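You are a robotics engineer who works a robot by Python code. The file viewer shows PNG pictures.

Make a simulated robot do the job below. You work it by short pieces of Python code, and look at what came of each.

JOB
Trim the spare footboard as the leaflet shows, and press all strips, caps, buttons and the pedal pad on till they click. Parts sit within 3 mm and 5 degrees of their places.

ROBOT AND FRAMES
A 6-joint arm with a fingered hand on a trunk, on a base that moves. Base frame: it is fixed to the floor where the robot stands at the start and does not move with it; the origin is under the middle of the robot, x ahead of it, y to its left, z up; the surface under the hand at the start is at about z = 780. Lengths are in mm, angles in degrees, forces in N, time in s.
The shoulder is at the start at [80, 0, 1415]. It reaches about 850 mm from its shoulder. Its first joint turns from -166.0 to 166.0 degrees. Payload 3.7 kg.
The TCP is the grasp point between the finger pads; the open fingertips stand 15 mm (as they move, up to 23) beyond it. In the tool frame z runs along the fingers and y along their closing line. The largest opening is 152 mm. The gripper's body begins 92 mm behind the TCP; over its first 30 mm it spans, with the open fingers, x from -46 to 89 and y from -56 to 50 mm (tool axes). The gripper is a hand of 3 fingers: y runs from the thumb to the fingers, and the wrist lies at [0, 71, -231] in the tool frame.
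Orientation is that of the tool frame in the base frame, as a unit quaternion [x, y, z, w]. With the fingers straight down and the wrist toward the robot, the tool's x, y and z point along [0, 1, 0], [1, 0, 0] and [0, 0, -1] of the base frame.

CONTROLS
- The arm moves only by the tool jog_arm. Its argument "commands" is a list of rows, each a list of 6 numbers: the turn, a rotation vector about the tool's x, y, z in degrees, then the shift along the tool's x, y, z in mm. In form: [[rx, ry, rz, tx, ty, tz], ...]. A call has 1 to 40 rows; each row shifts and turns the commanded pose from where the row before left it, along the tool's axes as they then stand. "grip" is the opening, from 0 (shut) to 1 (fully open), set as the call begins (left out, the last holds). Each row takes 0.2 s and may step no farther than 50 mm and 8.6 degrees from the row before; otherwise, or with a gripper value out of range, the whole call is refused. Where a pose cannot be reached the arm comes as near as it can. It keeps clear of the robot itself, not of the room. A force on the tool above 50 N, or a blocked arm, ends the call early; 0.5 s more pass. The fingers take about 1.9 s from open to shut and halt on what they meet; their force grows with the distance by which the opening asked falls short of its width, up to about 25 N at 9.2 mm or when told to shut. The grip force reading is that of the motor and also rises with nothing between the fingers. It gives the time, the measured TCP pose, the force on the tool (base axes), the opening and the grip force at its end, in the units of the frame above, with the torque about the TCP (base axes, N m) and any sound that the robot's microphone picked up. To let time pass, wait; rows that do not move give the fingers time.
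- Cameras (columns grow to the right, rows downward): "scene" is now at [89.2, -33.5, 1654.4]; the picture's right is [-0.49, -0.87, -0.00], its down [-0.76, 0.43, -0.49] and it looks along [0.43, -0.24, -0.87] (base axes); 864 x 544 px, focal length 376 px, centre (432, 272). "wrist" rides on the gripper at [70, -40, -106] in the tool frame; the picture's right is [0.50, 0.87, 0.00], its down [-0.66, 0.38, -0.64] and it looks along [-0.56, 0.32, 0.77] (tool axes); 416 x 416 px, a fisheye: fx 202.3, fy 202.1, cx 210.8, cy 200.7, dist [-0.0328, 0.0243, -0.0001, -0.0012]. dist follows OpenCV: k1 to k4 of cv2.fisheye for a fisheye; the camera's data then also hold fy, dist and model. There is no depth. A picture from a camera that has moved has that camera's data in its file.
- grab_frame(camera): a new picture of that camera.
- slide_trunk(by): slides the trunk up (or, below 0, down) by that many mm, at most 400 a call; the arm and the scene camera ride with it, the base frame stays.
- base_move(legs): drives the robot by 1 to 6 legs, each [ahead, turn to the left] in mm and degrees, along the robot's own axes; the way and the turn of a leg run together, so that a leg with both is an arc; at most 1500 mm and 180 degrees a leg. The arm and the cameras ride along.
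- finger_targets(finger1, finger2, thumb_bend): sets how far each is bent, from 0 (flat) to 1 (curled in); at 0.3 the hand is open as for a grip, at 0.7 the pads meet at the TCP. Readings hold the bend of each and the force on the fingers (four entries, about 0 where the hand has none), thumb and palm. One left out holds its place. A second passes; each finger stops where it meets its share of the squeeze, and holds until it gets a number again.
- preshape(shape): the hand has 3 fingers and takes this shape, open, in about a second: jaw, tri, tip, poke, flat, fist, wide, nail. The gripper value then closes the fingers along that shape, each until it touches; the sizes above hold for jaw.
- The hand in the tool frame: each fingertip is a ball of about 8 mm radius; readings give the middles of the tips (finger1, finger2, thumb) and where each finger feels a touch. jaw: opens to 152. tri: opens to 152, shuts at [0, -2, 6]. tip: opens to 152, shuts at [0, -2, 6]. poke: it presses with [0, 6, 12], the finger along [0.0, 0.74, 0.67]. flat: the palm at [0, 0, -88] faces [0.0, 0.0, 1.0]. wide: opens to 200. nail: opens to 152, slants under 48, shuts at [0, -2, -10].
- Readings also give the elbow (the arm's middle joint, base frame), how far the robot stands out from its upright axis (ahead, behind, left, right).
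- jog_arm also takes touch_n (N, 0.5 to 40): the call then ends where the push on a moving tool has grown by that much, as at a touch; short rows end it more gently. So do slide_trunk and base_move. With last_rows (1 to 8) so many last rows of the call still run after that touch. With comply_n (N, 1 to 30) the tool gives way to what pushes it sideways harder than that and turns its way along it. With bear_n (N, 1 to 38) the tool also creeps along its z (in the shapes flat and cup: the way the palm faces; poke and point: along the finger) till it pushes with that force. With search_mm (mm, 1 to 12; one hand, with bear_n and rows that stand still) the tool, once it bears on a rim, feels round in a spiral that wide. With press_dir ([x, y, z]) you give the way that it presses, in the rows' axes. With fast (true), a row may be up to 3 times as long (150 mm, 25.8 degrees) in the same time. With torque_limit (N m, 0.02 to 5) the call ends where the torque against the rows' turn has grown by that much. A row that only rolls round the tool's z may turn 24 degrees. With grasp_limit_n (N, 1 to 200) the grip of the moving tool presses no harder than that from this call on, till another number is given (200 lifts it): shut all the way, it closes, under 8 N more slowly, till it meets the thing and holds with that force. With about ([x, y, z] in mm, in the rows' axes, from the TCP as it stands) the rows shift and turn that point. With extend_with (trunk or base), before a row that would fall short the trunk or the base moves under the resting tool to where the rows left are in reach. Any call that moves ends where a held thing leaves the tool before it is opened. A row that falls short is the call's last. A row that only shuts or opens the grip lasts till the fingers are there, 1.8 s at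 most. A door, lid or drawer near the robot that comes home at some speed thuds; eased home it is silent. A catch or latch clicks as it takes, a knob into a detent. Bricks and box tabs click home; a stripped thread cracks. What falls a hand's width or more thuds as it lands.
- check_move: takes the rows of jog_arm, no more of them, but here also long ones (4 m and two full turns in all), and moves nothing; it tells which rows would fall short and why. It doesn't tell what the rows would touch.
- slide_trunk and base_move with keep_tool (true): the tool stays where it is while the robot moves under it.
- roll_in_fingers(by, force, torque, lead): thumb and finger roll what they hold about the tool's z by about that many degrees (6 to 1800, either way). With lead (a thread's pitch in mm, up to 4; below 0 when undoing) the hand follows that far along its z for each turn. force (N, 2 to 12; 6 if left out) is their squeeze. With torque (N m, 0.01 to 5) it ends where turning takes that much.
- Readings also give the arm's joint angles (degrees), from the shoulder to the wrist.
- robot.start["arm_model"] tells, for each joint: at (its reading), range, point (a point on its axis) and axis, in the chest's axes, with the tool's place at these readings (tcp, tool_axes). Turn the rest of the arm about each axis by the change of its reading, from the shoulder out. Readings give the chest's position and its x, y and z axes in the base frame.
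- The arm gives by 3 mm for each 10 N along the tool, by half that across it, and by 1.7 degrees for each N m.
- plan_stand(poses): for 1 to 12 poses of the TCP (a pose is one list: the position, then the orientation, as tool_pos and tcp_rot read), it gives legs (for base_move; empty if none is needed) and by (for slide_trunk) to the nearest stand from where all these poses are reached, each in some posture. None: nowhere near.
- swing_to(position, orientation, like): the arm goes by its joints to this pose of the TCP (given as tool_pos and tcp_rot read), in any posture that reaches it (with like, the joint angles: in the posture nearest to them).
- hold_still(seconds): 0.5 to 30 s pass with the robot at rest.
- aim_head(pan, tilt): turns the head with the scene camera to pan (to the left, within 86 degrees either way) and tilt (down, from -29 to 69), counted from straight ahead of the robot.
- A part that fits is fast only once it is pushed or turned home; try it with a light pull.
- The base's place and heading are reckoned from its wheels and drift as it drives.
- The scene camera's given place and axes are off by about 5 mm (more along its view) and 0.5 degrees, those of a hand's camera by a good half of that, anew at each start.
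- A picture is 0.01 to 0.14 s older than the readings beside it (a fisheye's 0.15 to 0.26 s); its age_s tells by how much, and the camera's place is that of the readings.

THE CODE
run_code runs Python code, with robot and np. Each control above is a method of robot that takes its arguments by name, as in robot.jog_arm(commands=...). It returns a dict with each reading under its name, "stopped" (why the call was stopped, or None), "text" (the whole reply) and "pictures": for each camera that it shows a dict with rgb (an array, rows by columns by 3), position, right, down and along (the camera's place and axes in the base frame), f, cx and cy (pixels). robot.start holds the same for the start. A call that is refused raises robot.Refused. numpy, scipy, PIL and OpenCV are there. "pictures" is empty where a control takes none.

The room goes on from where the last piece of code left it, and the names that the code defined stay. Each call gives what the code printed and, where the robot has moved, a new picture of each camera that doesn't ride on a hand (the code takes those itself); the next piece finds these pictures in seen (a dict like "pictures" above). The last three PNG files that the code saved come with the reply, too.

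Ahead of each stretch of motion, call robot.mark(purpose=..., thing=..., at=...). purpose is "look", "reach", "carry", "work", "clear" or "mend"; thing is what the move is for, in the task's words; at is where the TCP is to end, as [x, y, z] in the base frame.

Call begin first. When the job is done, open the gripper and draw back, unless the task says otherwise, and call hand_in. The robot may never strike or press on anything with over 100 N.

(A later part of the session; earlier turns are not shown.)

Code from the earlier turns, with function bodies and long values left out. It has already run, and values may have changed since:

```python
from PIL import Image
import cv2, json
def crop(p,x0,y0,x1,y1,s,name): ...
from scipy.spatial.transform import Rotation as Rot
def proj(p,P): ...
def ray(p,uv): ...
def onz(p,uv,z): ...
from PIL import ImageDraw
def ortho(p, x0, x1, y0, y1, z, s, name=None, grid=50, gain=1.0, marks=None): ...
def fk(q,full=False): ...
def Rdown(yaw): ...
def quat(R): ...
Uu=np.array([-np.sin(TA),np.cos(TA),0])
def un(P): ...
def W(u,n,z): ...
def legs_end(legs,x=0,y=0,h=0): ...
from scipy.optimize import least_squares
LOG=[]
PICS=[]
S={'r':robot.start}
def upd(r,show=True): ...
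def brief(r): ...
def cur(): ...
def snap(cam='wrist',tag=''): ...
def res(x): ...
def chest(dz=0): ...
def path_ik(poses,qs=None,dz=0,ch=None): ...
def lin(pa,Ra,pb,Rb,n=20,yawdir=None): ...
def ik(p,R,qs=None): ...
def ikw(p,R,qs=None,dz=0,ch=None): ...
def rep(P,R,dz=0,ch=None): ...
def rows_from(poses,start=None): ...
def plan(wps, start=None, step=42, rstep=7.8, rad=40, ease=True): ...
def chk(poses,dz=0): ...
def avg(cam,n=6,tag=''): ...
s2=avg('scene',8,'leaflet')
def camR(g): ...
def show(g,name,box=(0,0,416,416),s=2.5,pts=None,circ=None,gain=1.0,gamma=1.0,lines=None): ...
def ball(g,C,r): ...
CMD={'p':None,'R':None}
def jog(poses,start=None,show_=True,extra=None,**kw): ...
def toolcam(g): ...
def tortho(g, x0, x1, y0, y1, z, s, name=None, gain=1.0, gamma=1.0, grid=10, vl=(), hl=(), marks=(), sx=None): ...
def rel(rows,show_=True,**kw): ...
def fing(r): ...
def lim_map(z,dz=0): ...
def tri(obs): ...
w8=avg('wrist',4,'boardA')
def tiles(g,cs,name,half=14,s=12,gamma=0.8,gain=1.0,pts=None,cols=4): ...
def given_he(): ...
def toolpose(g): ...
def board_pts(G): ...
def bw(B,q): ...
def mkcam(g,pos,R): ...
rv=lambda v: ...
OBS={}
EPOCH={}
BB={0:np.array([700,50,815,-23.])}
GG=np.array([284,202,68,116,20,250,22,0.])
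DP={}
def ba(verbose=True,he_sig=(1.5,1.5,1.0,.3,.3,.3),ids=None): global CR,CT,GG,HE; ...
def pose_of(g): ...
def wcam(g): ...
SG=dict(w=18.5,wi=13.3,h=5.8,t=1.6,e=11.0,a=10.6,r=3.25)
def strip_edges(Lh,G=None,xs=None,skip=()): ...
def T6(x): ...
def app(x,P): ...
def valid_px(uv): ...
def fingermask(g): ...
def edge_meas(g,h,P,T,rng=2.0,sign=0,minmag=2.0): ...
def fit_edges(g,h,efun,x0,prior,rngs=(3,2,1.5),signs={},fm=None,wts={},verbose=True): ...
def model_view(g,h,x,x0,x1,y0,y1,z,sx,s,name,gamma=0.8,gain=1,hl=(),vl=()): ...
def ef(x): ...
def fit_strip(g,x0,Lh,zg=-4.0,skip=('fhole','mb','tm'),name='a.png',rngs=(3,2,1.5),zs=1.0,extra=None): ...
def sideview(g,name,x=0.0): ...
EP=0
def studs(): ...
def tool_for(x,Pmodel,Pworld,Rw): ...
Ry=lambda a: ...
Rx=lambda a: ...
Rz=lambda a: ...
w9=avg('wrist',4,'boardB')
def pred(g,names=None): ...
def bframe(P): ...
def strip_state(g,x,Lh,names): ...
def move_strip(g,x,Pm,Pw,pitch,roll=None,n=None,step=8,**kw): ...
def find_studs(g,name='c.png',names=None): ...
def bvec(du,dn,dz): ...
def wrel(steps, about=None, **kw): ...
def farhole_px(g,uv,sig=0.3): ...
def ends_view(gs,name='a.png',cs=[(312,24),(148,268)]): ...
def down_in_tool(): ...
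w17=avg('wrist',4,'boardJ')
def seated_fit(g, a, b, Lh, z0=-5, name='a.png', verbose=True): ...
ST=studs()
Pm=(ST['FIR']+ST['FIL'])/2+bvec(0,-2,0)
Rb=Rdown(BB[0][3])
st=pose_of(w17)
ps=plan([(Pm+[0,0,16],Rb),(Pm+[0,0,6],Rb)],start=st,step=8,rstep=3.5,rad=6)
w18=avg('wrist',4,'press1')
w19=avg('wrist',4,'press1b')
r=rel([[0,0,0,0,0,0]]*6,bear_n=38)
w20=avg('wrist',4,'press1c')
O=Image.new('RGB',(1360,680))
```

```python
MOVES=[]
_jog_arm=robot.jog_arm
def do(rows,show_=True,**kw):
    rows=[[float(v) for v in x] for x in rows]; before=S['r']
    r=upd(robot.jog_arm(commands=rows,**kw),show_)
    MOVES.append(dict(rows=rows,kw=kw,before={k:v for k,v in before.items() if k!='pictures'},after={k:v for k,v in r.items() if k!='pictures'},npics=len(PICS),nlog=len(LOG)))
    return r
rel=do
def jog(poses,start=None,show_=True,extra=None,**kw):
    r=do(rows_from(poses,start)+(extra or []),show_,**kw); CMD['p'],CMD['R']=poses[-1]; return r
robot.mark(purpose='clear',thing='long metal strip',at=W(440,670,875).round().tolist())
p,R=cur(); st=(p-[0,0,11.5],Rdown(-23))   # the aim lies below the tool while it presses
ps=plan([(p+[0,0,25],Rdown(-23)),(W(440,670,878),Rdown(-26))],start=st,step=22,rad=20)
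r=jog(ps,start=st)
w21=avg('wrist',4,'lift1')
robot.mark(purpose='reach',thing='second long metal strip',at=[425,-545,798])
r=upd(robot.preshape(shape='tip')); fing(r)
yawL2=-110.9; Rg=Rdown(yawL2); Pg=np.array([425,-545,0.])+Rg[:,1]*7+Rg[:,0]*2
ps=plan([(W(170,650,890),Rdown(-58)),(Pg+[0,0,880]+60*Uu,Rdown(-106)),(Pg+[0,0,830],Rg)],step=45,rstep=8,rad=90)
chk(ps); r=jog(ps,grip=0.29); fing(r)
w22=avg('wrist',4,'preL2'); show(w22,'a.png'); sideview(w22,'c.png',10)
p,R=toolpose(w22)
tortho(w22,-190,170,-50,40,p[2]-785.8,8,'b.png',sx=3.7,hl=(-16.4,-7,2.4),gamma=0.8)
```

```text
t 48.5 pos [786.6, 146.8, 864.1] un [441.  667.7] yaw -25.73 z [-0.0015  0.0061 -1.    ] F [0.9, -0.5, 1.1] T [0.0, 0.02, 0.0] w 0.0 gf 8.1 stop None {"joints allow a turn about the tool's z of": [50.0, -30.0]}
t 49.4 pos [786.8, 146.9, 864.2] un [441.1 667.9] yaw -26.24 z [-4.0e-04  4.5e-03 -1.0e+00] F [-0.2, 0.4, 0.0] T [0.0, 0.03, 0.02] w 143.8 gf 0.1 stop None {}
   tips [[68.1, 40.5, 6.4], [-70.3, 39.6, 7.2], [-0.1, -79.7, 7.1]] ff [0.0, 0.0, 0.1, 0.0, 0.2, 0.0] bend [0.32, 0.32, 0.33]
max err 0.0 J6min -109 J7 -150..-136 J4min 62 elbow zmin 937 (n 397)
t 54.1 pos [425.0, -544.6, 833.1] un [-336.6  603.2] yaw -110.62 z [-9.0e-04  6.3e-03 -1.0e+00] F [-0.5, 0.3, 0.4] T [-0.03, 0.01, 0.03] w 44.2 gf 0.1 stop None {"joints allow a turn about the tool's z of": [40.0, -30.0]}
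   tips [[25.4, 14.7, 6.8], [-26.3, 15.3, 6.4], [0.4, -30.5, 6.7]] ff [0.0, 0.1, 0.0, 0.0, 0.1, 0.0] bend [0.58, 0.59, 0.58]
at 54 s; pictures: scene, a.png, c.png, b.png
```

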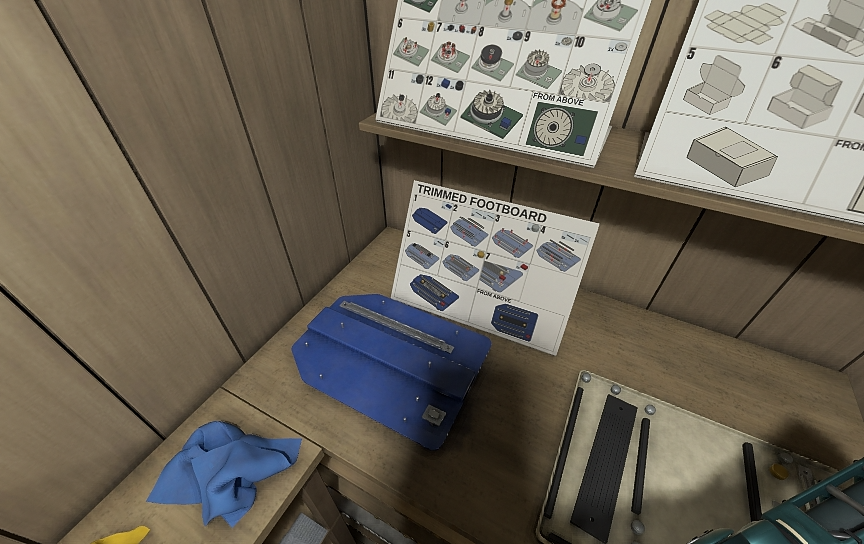

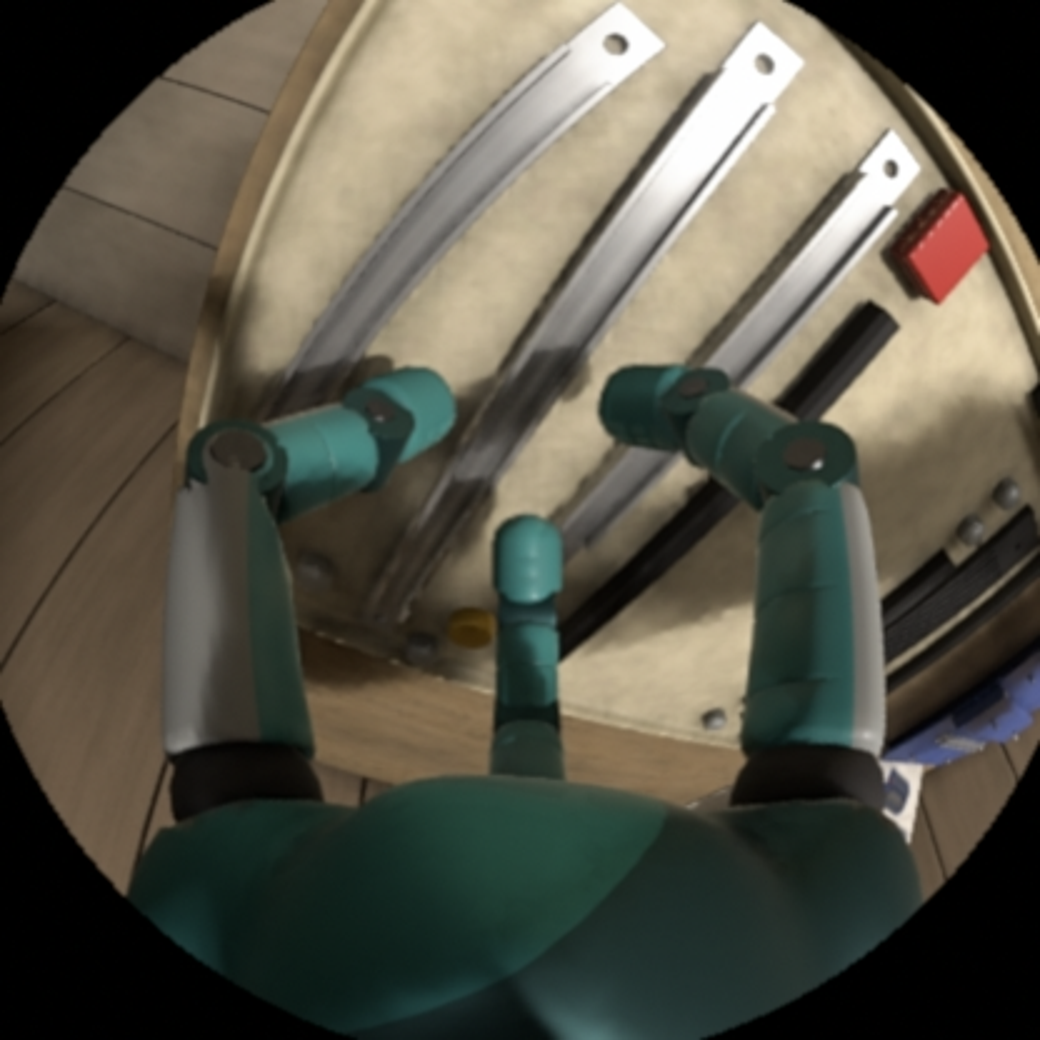

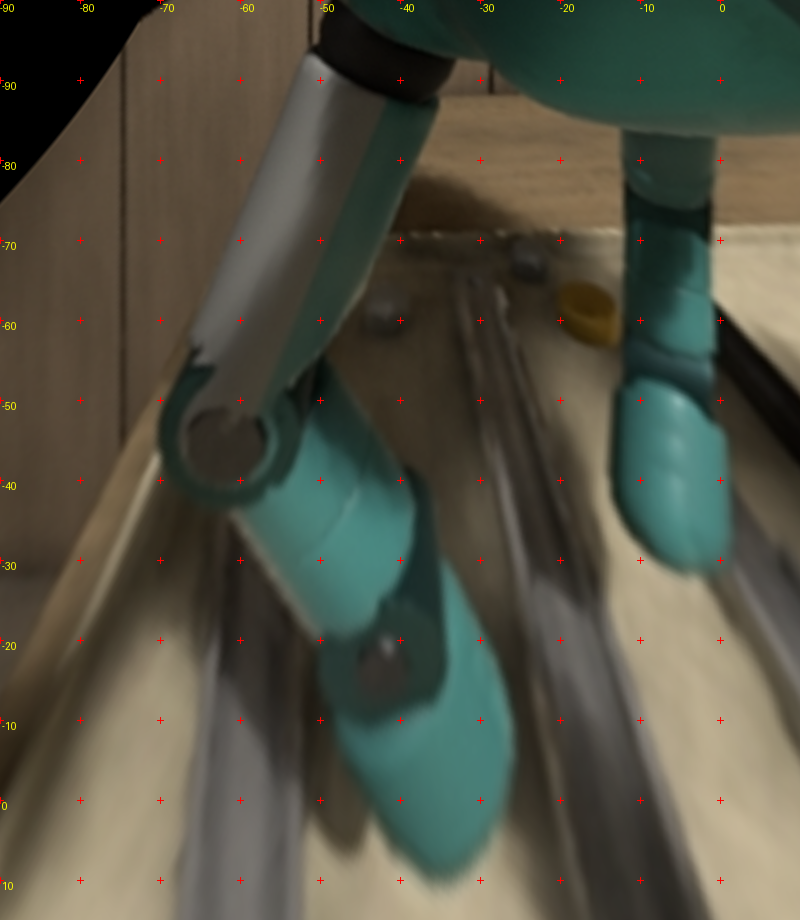

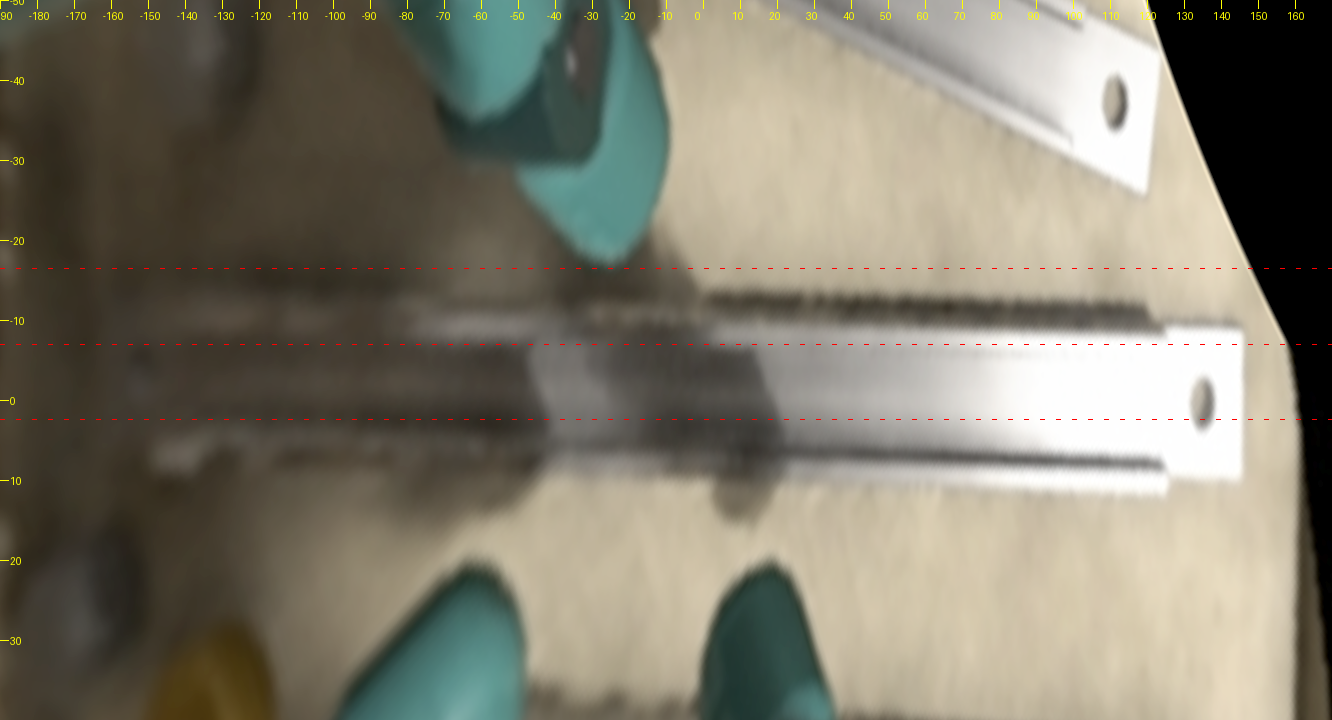

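```python
def fit_on_tray(g,x0,Lh,zs=786.0,name='a.png',skip=('fhole','mb','tm','fend','fp'),rngs=(3,2,1.5)):
    p,R=pose_of(g); h=toolcam(g); E=strip_edges(Lh,skip=skip)
    def prior(x):
        a=p+R@app(x,[0,0,0]); b=p+R@app(x,[-Lh,0,0]); Rw=R@T6(x)[0]
        return [(a[2]-zs)/0.7,(b[2]-a[2])/0.7,Rw[2,1]/0.003]
    x=fit_edges(g,h,lambda x:E,x0,prior,rngs=rngs,wts={'hole':1.5})
    print('pose',x.round(2),'centre',app(x,[-Lh/2,0,0]).round(1),'world z',(p+R@app(x,[0,0,0]))[2].round(1))
    if name:
        I=model_view(g,h,x,-Lh-28,22,-22,24,0,4,12,None)
        for k,(P,T) in strip_edges(Lh).items(): I.put(P)
        I.save(name)
    return x
x22=fit_on_tray(w22,[135,0.4,47,0,0,0.7],GG[0])
p,R=pose_of(w22); print(Rot.from_matrix(Rdown(-110.9).T@R).as_euler('xyz',degrees=True))
```

```text
{'mo': (44, 0.11, 0.49), 'mi': (40, -0.2, 0.52), 'pi': (35, -0.07, 0.46), 'po': (45, -0.1, 0.39), 'tp': (8, 0.04, 0.09), 'end': (8, -0.06, 0.08), 'hole': (24, -0.12, 0.11)}
pose [134.48   0.14  46.72   0.22  -0.87   1.05] centre [-5.4 -2.4 44.6] world z 787.2
[-0.28388435  0.22442404 -0.26318528]
at 54 s; pictures: a.png
```

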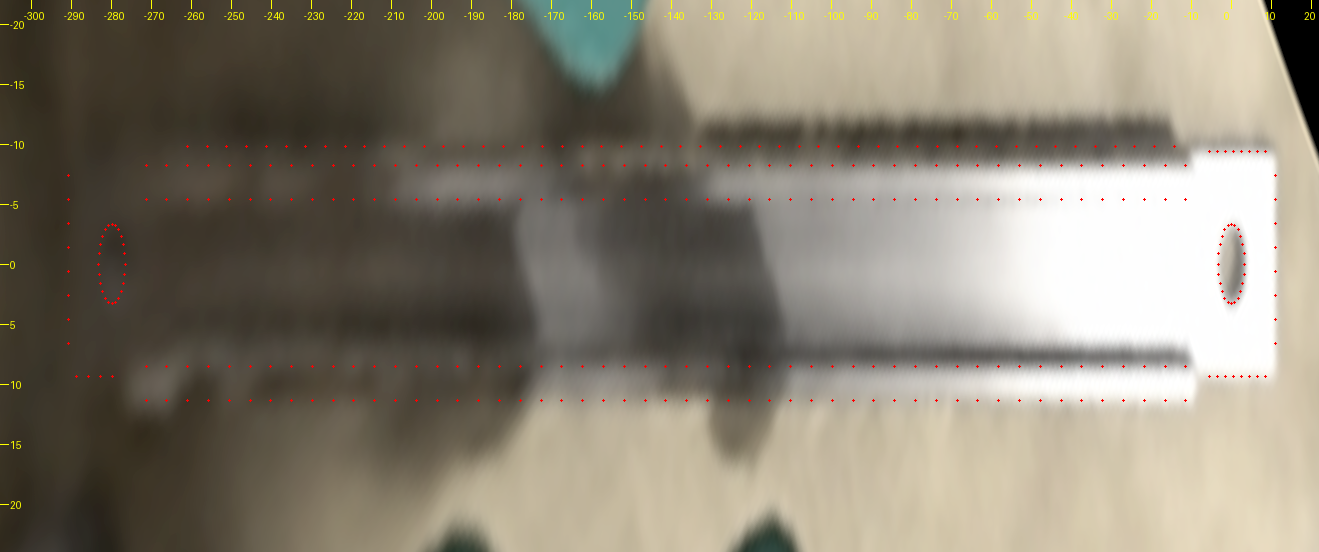

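```python
def descend_rows(dx,dy,rz,depth,fine=8,first=(0.45,0.35,0.2)):
    # lateral correction on the way down, then short rows
    rows=[]; rest=depth-fine; n=max(len(first),int(np.ceil(rest/5)))
    for i in range(n):
        f=first[i] if i<len(first) else 0
        rows.append([0,0,rz*f,dx*f,dy*f,rest/n])
    return rows+[[0,0,0,0,0,2]]*int(np.ceil(fine/2))
robot.mark(purpose='reach',thing='second long metal strip',at=[429,-541,799])
r=do(descend_rows(-3.2,4.8,1.0,42,12),touch_n=2.5); fing(r)
w23=avg('wrist',3,'touchL2')
x23=fit_on_tray(w23,[138,-7,13,0,0,0],GG[0])
```

```text
t 56.3 pos [431.3, -538.1, 799.9] un [-328.2  606.5] yaw -111.90 z [-2.e-03  4.e-04 -1.e+00] F [-0.8, 0.4, 0.6] T [0.0, 0.0, 0.01] w 44.3 gf 0.1 stop stopped in row 8: the force on the tool changed by as much as was asked; the commanded pose now lies on the row's line, as far along as the tool got {'touch': [None, [-24.9, 14.5, 16.2], None], "joints allow a turn about the tool's z of": [30.0, -30.0], 'stopped in row 8': "the force on the tool changed by as much as was asked; the commanded pose now lies on the row's line, as far along as the tool got"}
   tips [[25.4, 14.7, 6.8], [-26.3, 15.3, 6.4], [0.4, -30.5, 6.7]] ff [0.1, 0.4, 0.0, 0.0, 0.1, 0.1] bend [0.58, 0.59, 0.58]
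{'mo': (17, 0.29, 0.43), 'mi': (20, -0.3, 0.59), 'pi': (18, -0.26, 0.51), 'po': (20, 0.14, 0.59)}
pose [ 1.7083e+02 -8.1900e+00  1.0100e+01 -1.0000e-01 -2.0000e-01  4.3000e-01] centre [30.9 -9.2  9.6] world z 789.8
at 56 s; pictures: scene, a.png
```

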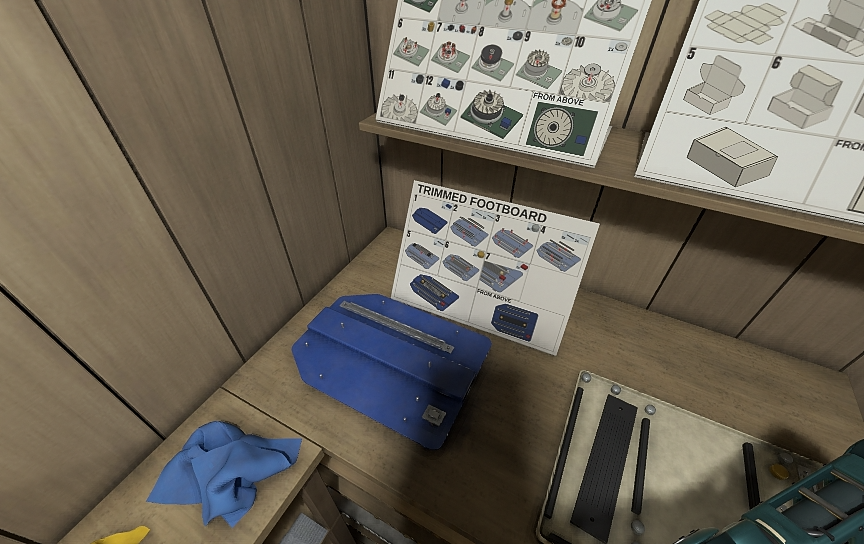

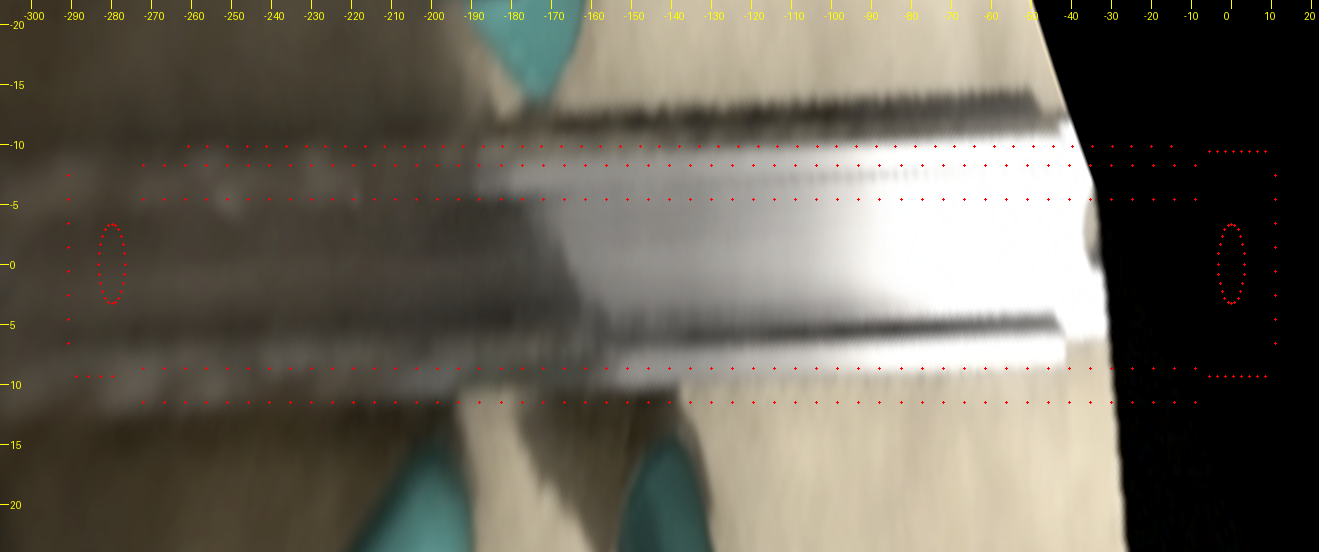

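```python
r=do([[0,0,0,0,0,0]]*4,grip=0,grasp_limit_n=10); fing(r)
w24=avg('wrist',3,'closedL2')
tortho(w24,-190,170,-40,30,14,8,'b.png',sx=3.7,hl=(-16.4,-7,2.4),gamma=0.8)
```

```text
t 58.2 pos [431.0, -538.2, 799.8] un [-328.4  606.3] yaw -111.90 z [-2.e-03  4.e-04 -1.e+00] F [0.7, -0.1, 1.2] T [0.01, 0.04, 0.05] w 24.8 gf 9.9 stop None {'mean force': [0.55, 0.13, 1.43], 'touch': [[13.9, 0.7, 6.9], [-12.8, 0.1, 7.8], [-0.9, -18.1, 7.0]], "joints allow a turn about the tool's z of": [30.0, -30.0]}
   tips [[13.8, 7.8, 3.8], [-12.9, 6.9, 5.7], [0.5, -24.8, 6.1]] ff [1.2, 5.6, 0.1, 0.0, 6.6, 0.1] bend [0.66, 0.67, 0.62]
at 58 s; pictures: scene, b.png
```

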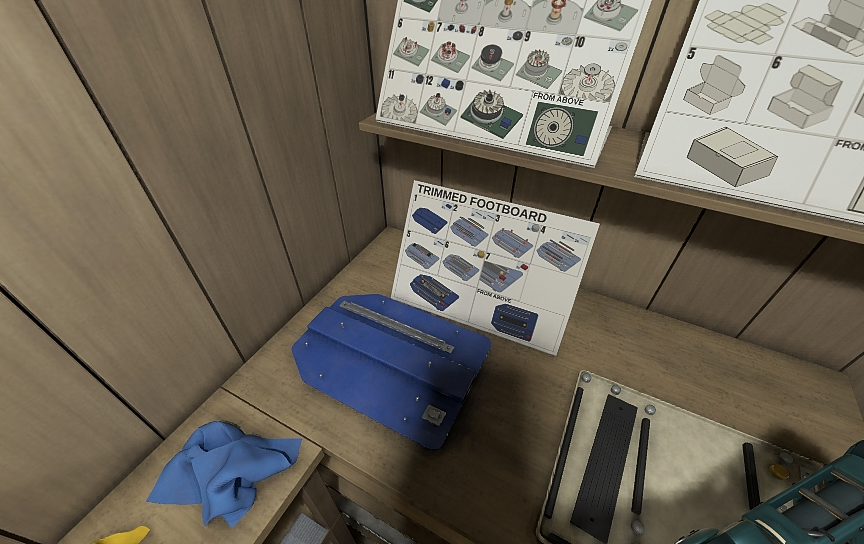

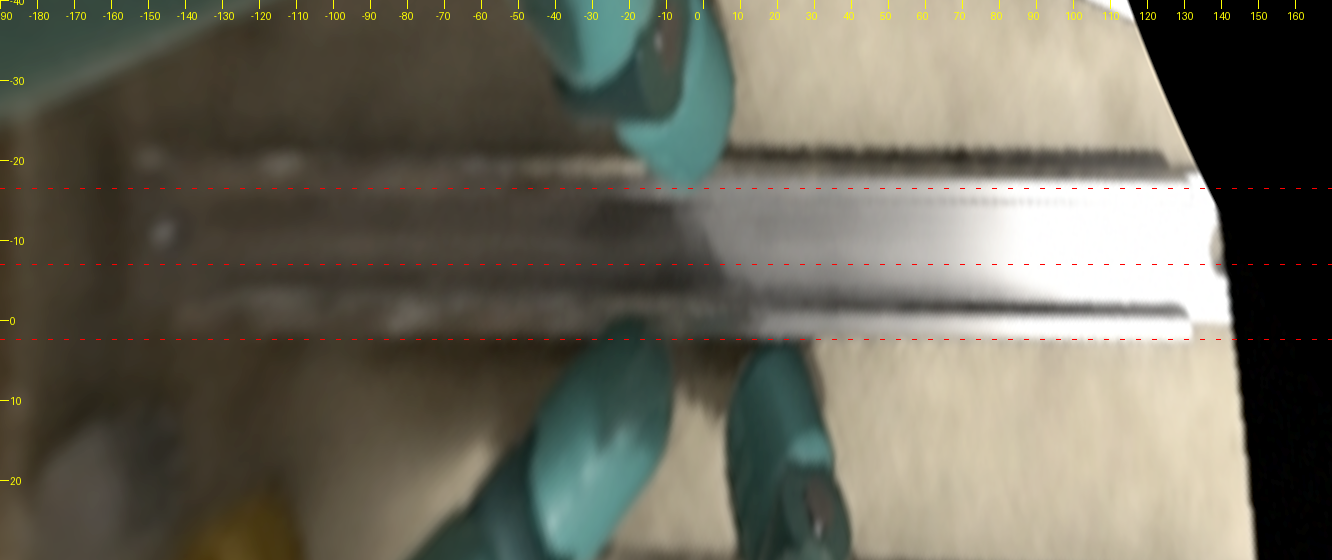

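```python
robot.mark(purpose='carry',thing='second long metal strip',at=W(467,535,823).round().tolist())
r=do([[0,0,0,0,0,-4],[0,0,0,0,0,-8],[0,0,0,0,0,-10],[0,0,0,0,0,-10],[0,0,0,0,0,-8]]); fing(r)
w25=avg('wrist',3,'liftL2')
tortho(w25,-190,170,-40,30,14,8,'b.png',sx=3.7,hl=(-16.4,-7,2.4),gamma=0.8); show(w25,'a.png')
```

```text
t 59.7 pos [431.3, -536.6, 839.4] un [-326.8  605.9] yaw -111.90 z [-2.e-03  4.e-04 -1.e+00] F [-0.7, 0.2, -1.1] T [-0.05, 0.0, 0.0] w 22.5 gf 9.7 stop None {'touch': [[8.9, -0.1, 11.3], [-8.3, -0.8, 12.6], [-0.8, -19.4, 6.8]], "joints allow a turn about the tool's z of": [40.0, -30.0]}
   tips [[10.3, 6.1, 1.8], [-8.1, 4.8, 4.3], [-0.5, -23.7, 6.9]] ff [4.9, 7.9, 0.1, 0.0, 12.4, 0.0] bend [0.7, 0.7, 0.62]
at 60 s; pictures: scene, b.png, a.png
```

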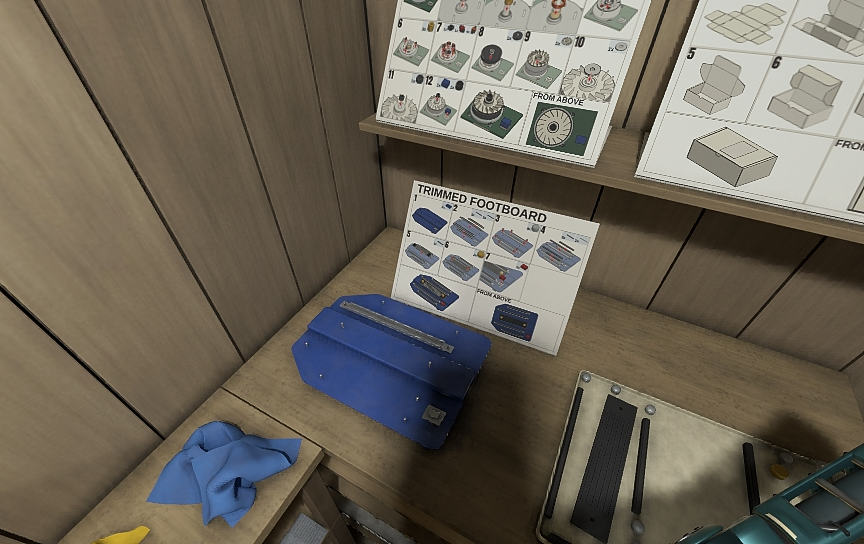

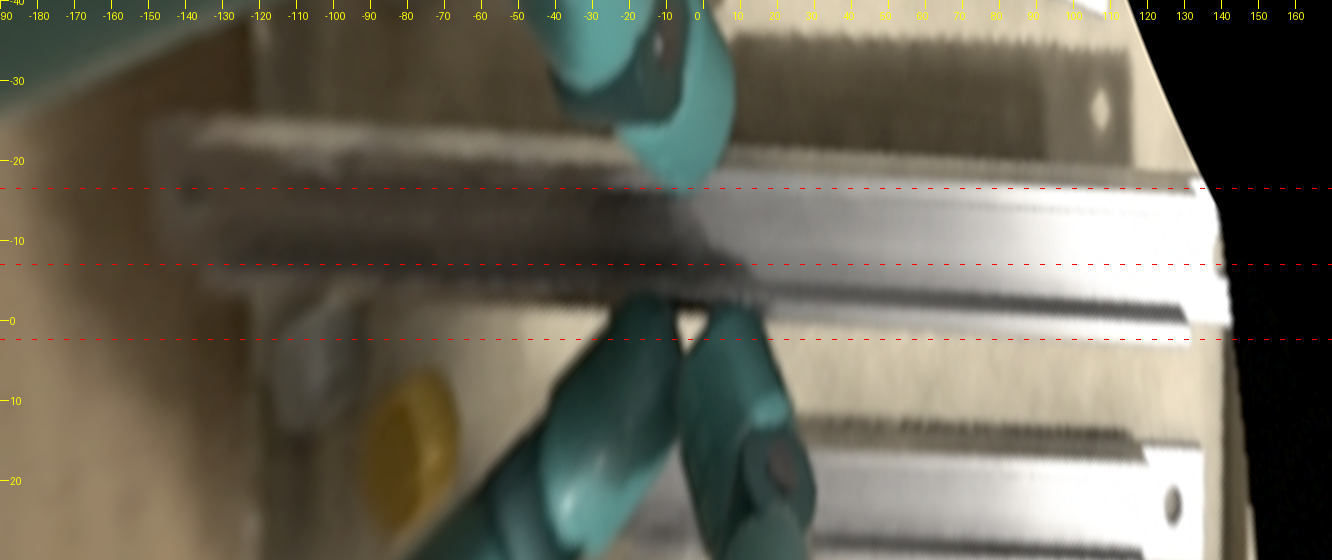

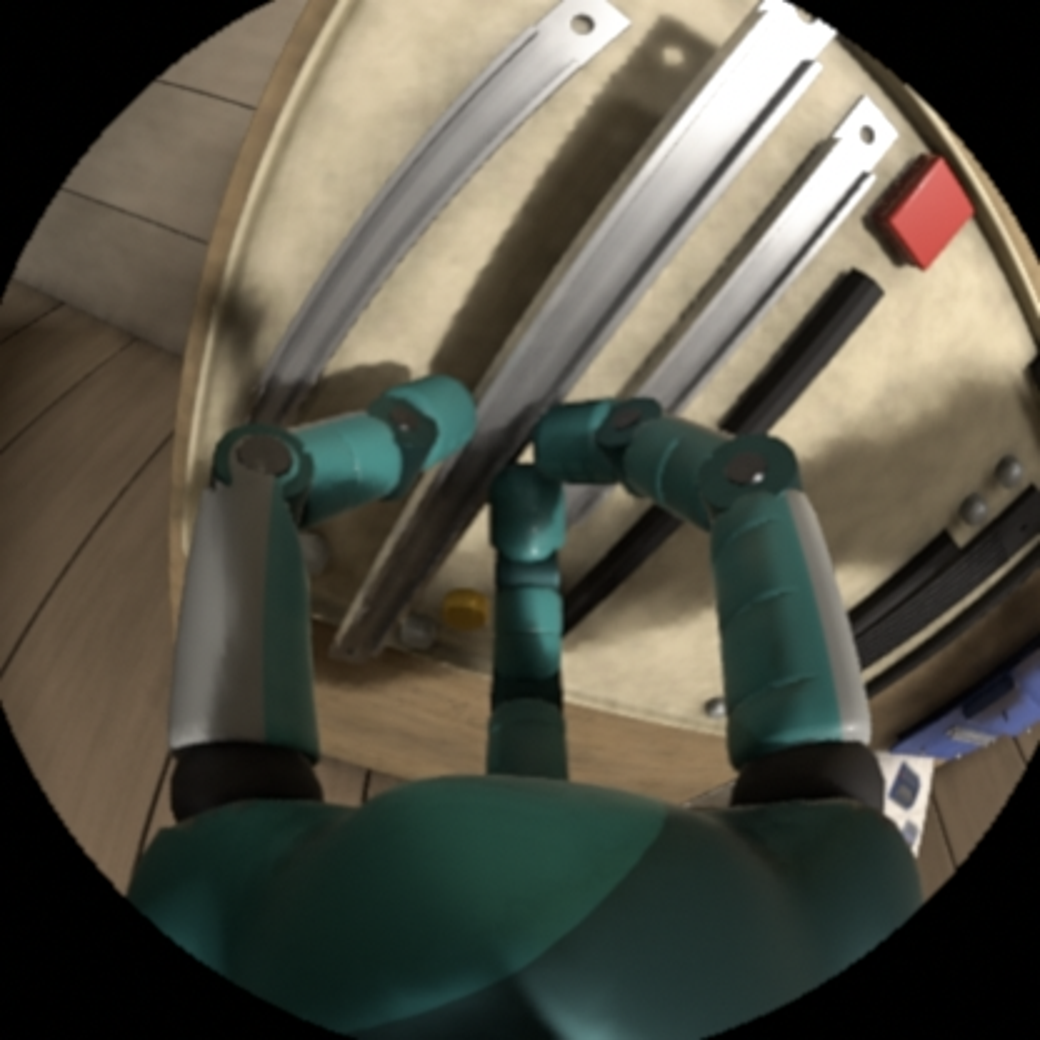

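```python
def strip_edges(Lh,G=None,xs=None,skip=()):
    G=G or SG; w,wi,h,t,e,a,r=[G[k] for k in ('w','wi','h','t','e','a','r')]
    E={}
    X=np.arange(-a-3,-Lh+a+3,-5.0)
    def line(y,z,X=X): return np.stack([X,np.full_like(X,y),np.full_like(X,z)],1),np.tile([1.,0,0],(len(X),1))
    E['mo']=line(-w/2,-h); E['mi']=line(-wi/2,-h); E['pi']=line(wi/2,-h); E['po']=line(w/2,-h); E['mb']=line(-w/2,t)
    Xt=np.arange(-a+5,e-1,2.0); E['tp']=line(w/2,0,Xt); E['tm']=line(-w/2,0,Xt)
    Xf=-Lh-np.arange(0,e-1,3.0); E['fp']=line(w/2,0,Xf)
    Y=np.arange(-w/2+2,w/2-1.9,2.0)
    E['end']=(np.stack([np.full_like(Y,e),Y,0*Y],1),np.tile([0,1.,0],(len(Y),1)))
    E['fend']=(np.stack([np.full_like(Y,-Lh-e),Y,0*Y],1),np.tile([0,1.,0],(len(Y),1)))
    Zw=np.array([-1.5,-2.5,-3.5,-4.5]); E['wend']=(np.stack([np.full_like(Zw,-a-0.6),np.full_like(Zw,wi/2),Zw],1),np.tile([0,0,1.],(4,1)))
    th=np.linspace(0,2*np.pi,24,endpoint=False)
    E['hole']=(np.stack([r*np.cos(th),r*np.sin(th),0*th],1),np.stack([-np.sin(th),np.cos(th),0*th],1))
    E['fhole']=(E['hole'][0]+[-Lh,0,0],E['hole'][1])
    return {k:v for k,v in E.items() if k not in skip}
def fit_strip(g,x0,Lh,zg=-4.0,skip=('fhole','mb','tm','fp'),name='a.png',rngs=(3,2,1.5),zs=1.0,extra=None,roll=(0,6)):
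    h=toolcam(g); x0=np.array(x0,float)
    def prior(x):
        R,t=T6(x); s=-t[0]/R[0,0]; zc=t[2]+s*R[2,0]
        return np.r_[(zc-zg)/zs,(x[3]-roll[0])/roll[1],(x[0]-x0[0])/2,[] if extra is None else extra(x)]
    E=strip_edges(Lh,skip=skip)
    x=fit_edges(g,h,lambda x:E,x0,prior,rngs=rngs,wts={'fend':2,'hole':1.5,'wend':1.5})
    R,t=T6(x); s=-t[0]/R[0,0]
    print('strip pose',x.round(2),'near hole',t.round(1),'far hole',app(x,[-Lh,0,0]).round(1),'at fingers',app(x,[s,0,0]).round(1))
    if name:
        I=model_view(g,h,x,-Lh-28,22,-22,24,0,4,12,None)
        for k,(P,T) in strip_edges(Lh).items(): I.put(P)
        I.save(name)
    return x
x25=fit_strip(w25,[140,-9,14.5,12,0,1.5],GG[0],zg=15,zs=1.5,roll=(12,8))
r=upd(robot.hold_still(seconds=1.0)); fing(r)
w26=avg('wrist',3,'liftL2b')
x26=fit_strip(w26,x25,GG[0],zg=15,zs=1.5,roll=(12,8))
ends_view([w25,w26],'b.png',cs=[(315,22),(140,256)])
```

```text
{'mo': (39, 0.23, 0.81), 'mi': (35, 0.05, 0.59), 'pi': (46, -0.02, 0.7), 'po': (36, -0.15, 0.77), 'tp': (5, -0.64, 0.54), 'fend': (7, -0.03, 1.0), 'wend': (4, 0.09, 0.02)}
strip pose [151.9    3.92  55.49 -15.9  -10.19   4.31] near hole [151.9   3.9  55.5] far hole [-122.8  -16.8    6. ] at fingers [ 0.  -7.5 28.1]
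t 60.7 pos [431.3, -536.8, 839.4] un [-327.  606.] yaw -111.90 z [-2.e-03  4.e-04 -1.e+00] F [0.2, -0.5, 0.0] T [0.0, -0.03, 0.01] w 22.2 gf 10.5 stop None {'mean force': [-0.1, -0.02, -0.39], 'touch': [[9.1, 0.2, 11.2], [-7.4, -1.4, 13.0], [-0.2, -18.3, 6.6]]}
   tips [[10.3, 6.1, 1.8], [-8.1, 4.8, 4.3], [-0.5, -23.7, 6.9]] ff [5.0, 7.8, 0.0, 0.1, 12.4, 0.0] bend [0.7, 0.7, 0.62]
{'mo': (31, -0.01, 0.64), 'mi': (27, 0.1, 0.42), 'pi': (38, 0.02, 0.63), 'po': (37, -0.23, 0.72), 'fend': (7, 0.06, 0.24)}
strip pose [175.09   0.21  48.1    7.32 -11.04   4.47] near hole [175.1   0.2  48.1] far hole [-98.8 -21.2  -5.5] at fingers [  0.  -13.5  13.8]
at 61 s; pictures: scene, a.png, b.png
```

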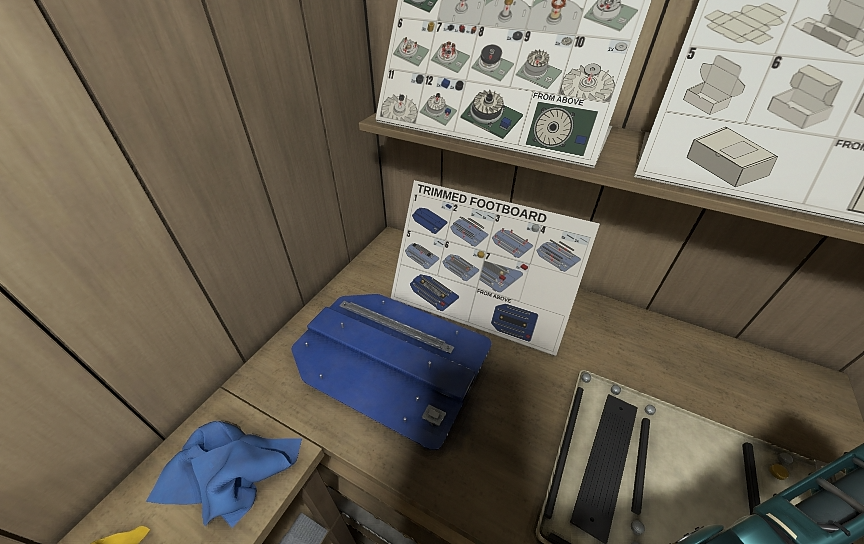

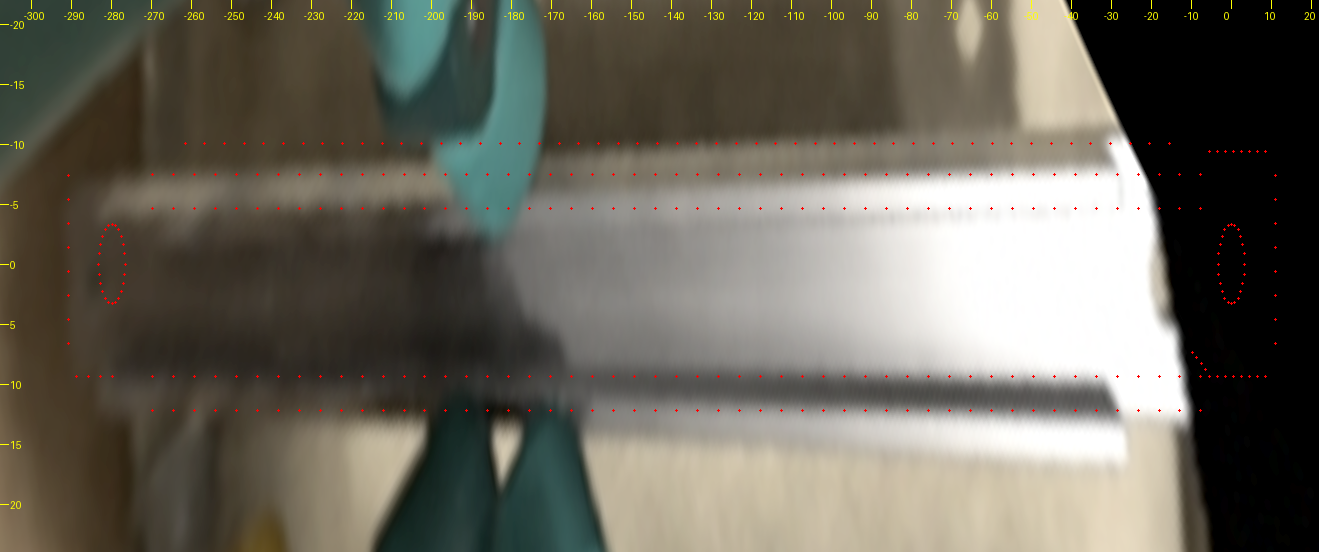

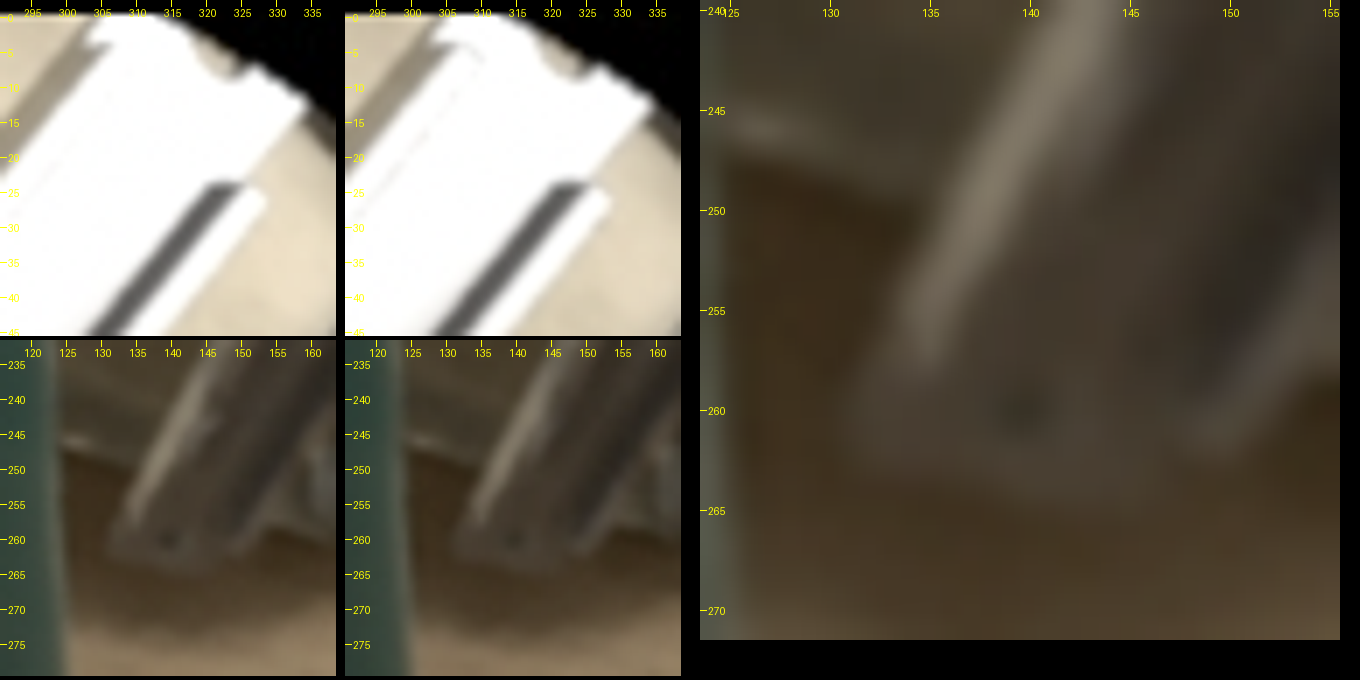

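```python
def fit_edges(g,h,efun,x0,prior,rngs=(3,2,1.5),signs={},fm=None,wts={},verbose=True):
    x=np.array(x0,float); fm=fingermask(g) if fm is None else fm
    for rg in rngs:
        M={}
        for k,(P,T) in efun(x).items():
            R,t=T6(x); q,nv,ok,m=edge_meas(g,h,P@R.T+t,T@R.T,rg,signs.get(k,0))
            qi=np.clip(np.round(q).astype(int),0,415); ok&=~fm[qi[:,1],qi[:,0]]
            M[k]=(q,nv,ok)
        def f(x,det=False):
            E=efun(x); o={k:(((proj(h,app(x,E[k][0]))-q)*nv).sum(1)[ok]) for k,(q,nv,ok) in M.items()}
            if det: return o
            out=[]
            for k,v in o.items():
                z=v/0.4; out.append(np.sign(z)*np.sqrt(np.log1p(z*z))*wts.get(k,1)*min(1,np.sqrt(10/max(len(v),1))))
            return np.concatenate(out+[np.ravel(prior(x))])
        s=least_squares(f,x); x=s.x
    if verbose: print({k:(len(v),round(float(np.median(v)),2),round(float(v.std()),2)) for k,v in f(x,True).items() if len(v)})
    return x
def spts(Lh):
    w,wi,h,t,e=[SG[k] for k in ('w','wi','h','t','e')]; a=10.9
    return dict(nh=[0,0,0],fh=[-Lh,0,0.5],pto=[-a,w/2,-h],pti=[-a,wi/2,-h],pbi=[-a,wi/2,0],mto=[-a,-w/2,-h],mbo=[-a,-w/2,0],fm=[-Lh-e,-w/2,0],fp=[-Lh-e,w/2,0],nm=[e,-w/2,0],np=[e,w/2,0])
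def pts_prior(g,Lh,picks,sig=0.5):
    SP=spts(Lh); h=toolcam(g); P=np.array([SP[k] for k in picks],float); UV=np.array(list(picks.values()),float)
    return lambda x:((proj(h,app(x,P))-UV)/sig).ravel()
def fit_pts(g,x0,Lh,picks,zg,zs=1.5,roll=(0,10)):
    pp=pts_prior(g,Lh,picks)
    def f(x):
        R,t=T6(x); s=-t[0]/R[0,0]; return np.r_[pp(x),(t[2]+s*R[2,0]-zg)/zs,(x[3]-roll[0])/roll[1]]
    s=least_squares(f,x0); print('pts fit',s.x.round(2),(s.fun[:-2]*0.5).round(1)); return s.x
picks=dict(pto=(328.3,26.3),pti=(325.2,23.6),pbi=(320.3,23.6),mto=(306.3,3.7),mbo=(302.3,4.2),fh=(139.7,260.0),fm=(131.2,262),fp=(146.2,264.8))
x26=fit_pts(w26,[140,-9,14.5,12,0,1.5],GG[0],picks,15,roll=(12,10))
x26=fit_strip(w26,x26,GG[0],zg=15,zs=1.5,roll=(12,8),rngs=(1.5,1.2),extra=pts_prior(w26,GG[0],picks,0.8))
```

```text
pts fit [140.48  -8.29  14.44   8.79   0.2    1.37] [ 0.2  0.3  0.4 -0.3 -0.4 -0.4  0.6 -0.  -0.8  0.4  0.9 -0.5 -0.3  0.
 -0.6  0.5]
{'mo': (46, -0.08, 0.13), 'mi': (46, 0.92, 0.51), 'pi': (39, 0.03, 0.3), 'po': (43, -0.11, 0.51), 'tp': (2, 0.07, 0.0), 'fend': (8, -0.01, 0.09), 'wend': (4, -0.05, 0.18)}
strip pose [140.08  -8.64  13.44   8.99   0.35   1.36] near hole [140.1  -8.6  13.4] far hole [-139.7  -15.3   15.1] at fingers [  0.  -12.   14.3]
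at 61 s; pictures: a.png
```

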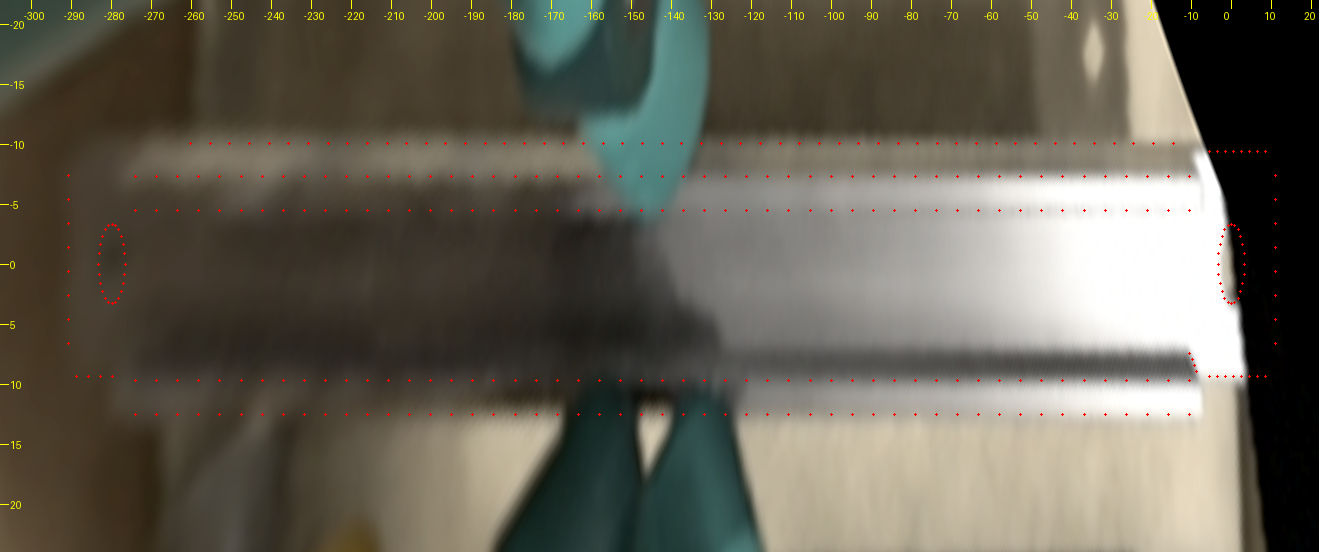

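```python
def bcam(g):
    h=wcam(g) if g['cam']=='wrist' else mkcam(g,g['position']+DP[s2['id']][:3],rv(DP[s2['id']][3:])@camR(g))
    B=BB[EPOCH.get(g['id'],0)]; th=np.radians(B[3]); M=np.array([[-np.sin(th),np.cos(th),0],[np.cos(th),np.sin(th),0],[0,0,1]])
    hh=dict(h); hh['position']=M@(h['position']-B[:3])
    for k in('right','down','along'): hh[k]=M@h[k]
    return hh
def bview(g,u0,u1,n0,n1,z,s,name=None,gamma=0.8,gain=1,marks=(),grid=10):
    hh=bcam(g); us=u1-np.arange(int((u1-u0)*s))/s; ns=n1-np.arange(int((n1-n0)*s))/s; Uu_,Nn_=np.meshgrid(us,ns)
    uv=proj(hh,np.stack([Uu_,Nn_,np.full_like(Uu_,z)],-1)).astype(np.float32)
    im=cv2.remap(g['rgb'],uv[...,0],uv[...,1],cv2.INTER_CUBIC)
    I=Image.fromarray(np.clip(255*(im*gain/255.)**gamma,0,255).astype(np.uint8)); d=ImageDraw.Draw(I)
    for u in np.arange(np.ceil(u0/grid)*grid,u1,grid): d.line([((u1-u)*s,0),((u1-u)*s,8)],fill=(255,255,0)); d.text(((u1-u)*s-8,10),str(int(u)),fill=(255,255,0))
    for n in np.arange(np.ceil(n0/grid)*grid,n1,grid): d.line([(0,(n1-n)*s),(8,(n1-n)*s)],fill=(255,255,0)); d.text((10,(n1-n)*s-5),str(int(n)),fill=(255,255,0))
    for m in marks:
        m=np.asarray(m,float)
        if m.ndim==1: a,b=(u1-m[0])*s,(n1-m[1])*s; d.line([(a-5,b),(a+5,b)],fill=(255,0,0)); d.line([(a,b-5),(a,b+5)],fill=(255,0,0))
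        else: d.line([((u1-q[0])*s,(n1-q[1])*s) for q in m],fill=(255,0,0))
    if name: I.save(name)
    return I
O=Image.new('RGB',(1350,900))
for i,g in enumerate((w8,w9,w17)):
    print(bcam(g)['position'].round(1)); O.paste(bview(g,0,70,-60,90,9,6,gamma=0.6),(i*450,0))
O.save('a.png')
```

```text
[ 22.6  -9.7 169.6]
[ 49.1 105.  143.9]
[ 47.5 114.3 111.2]
at 61 s; pictures: a.png
```

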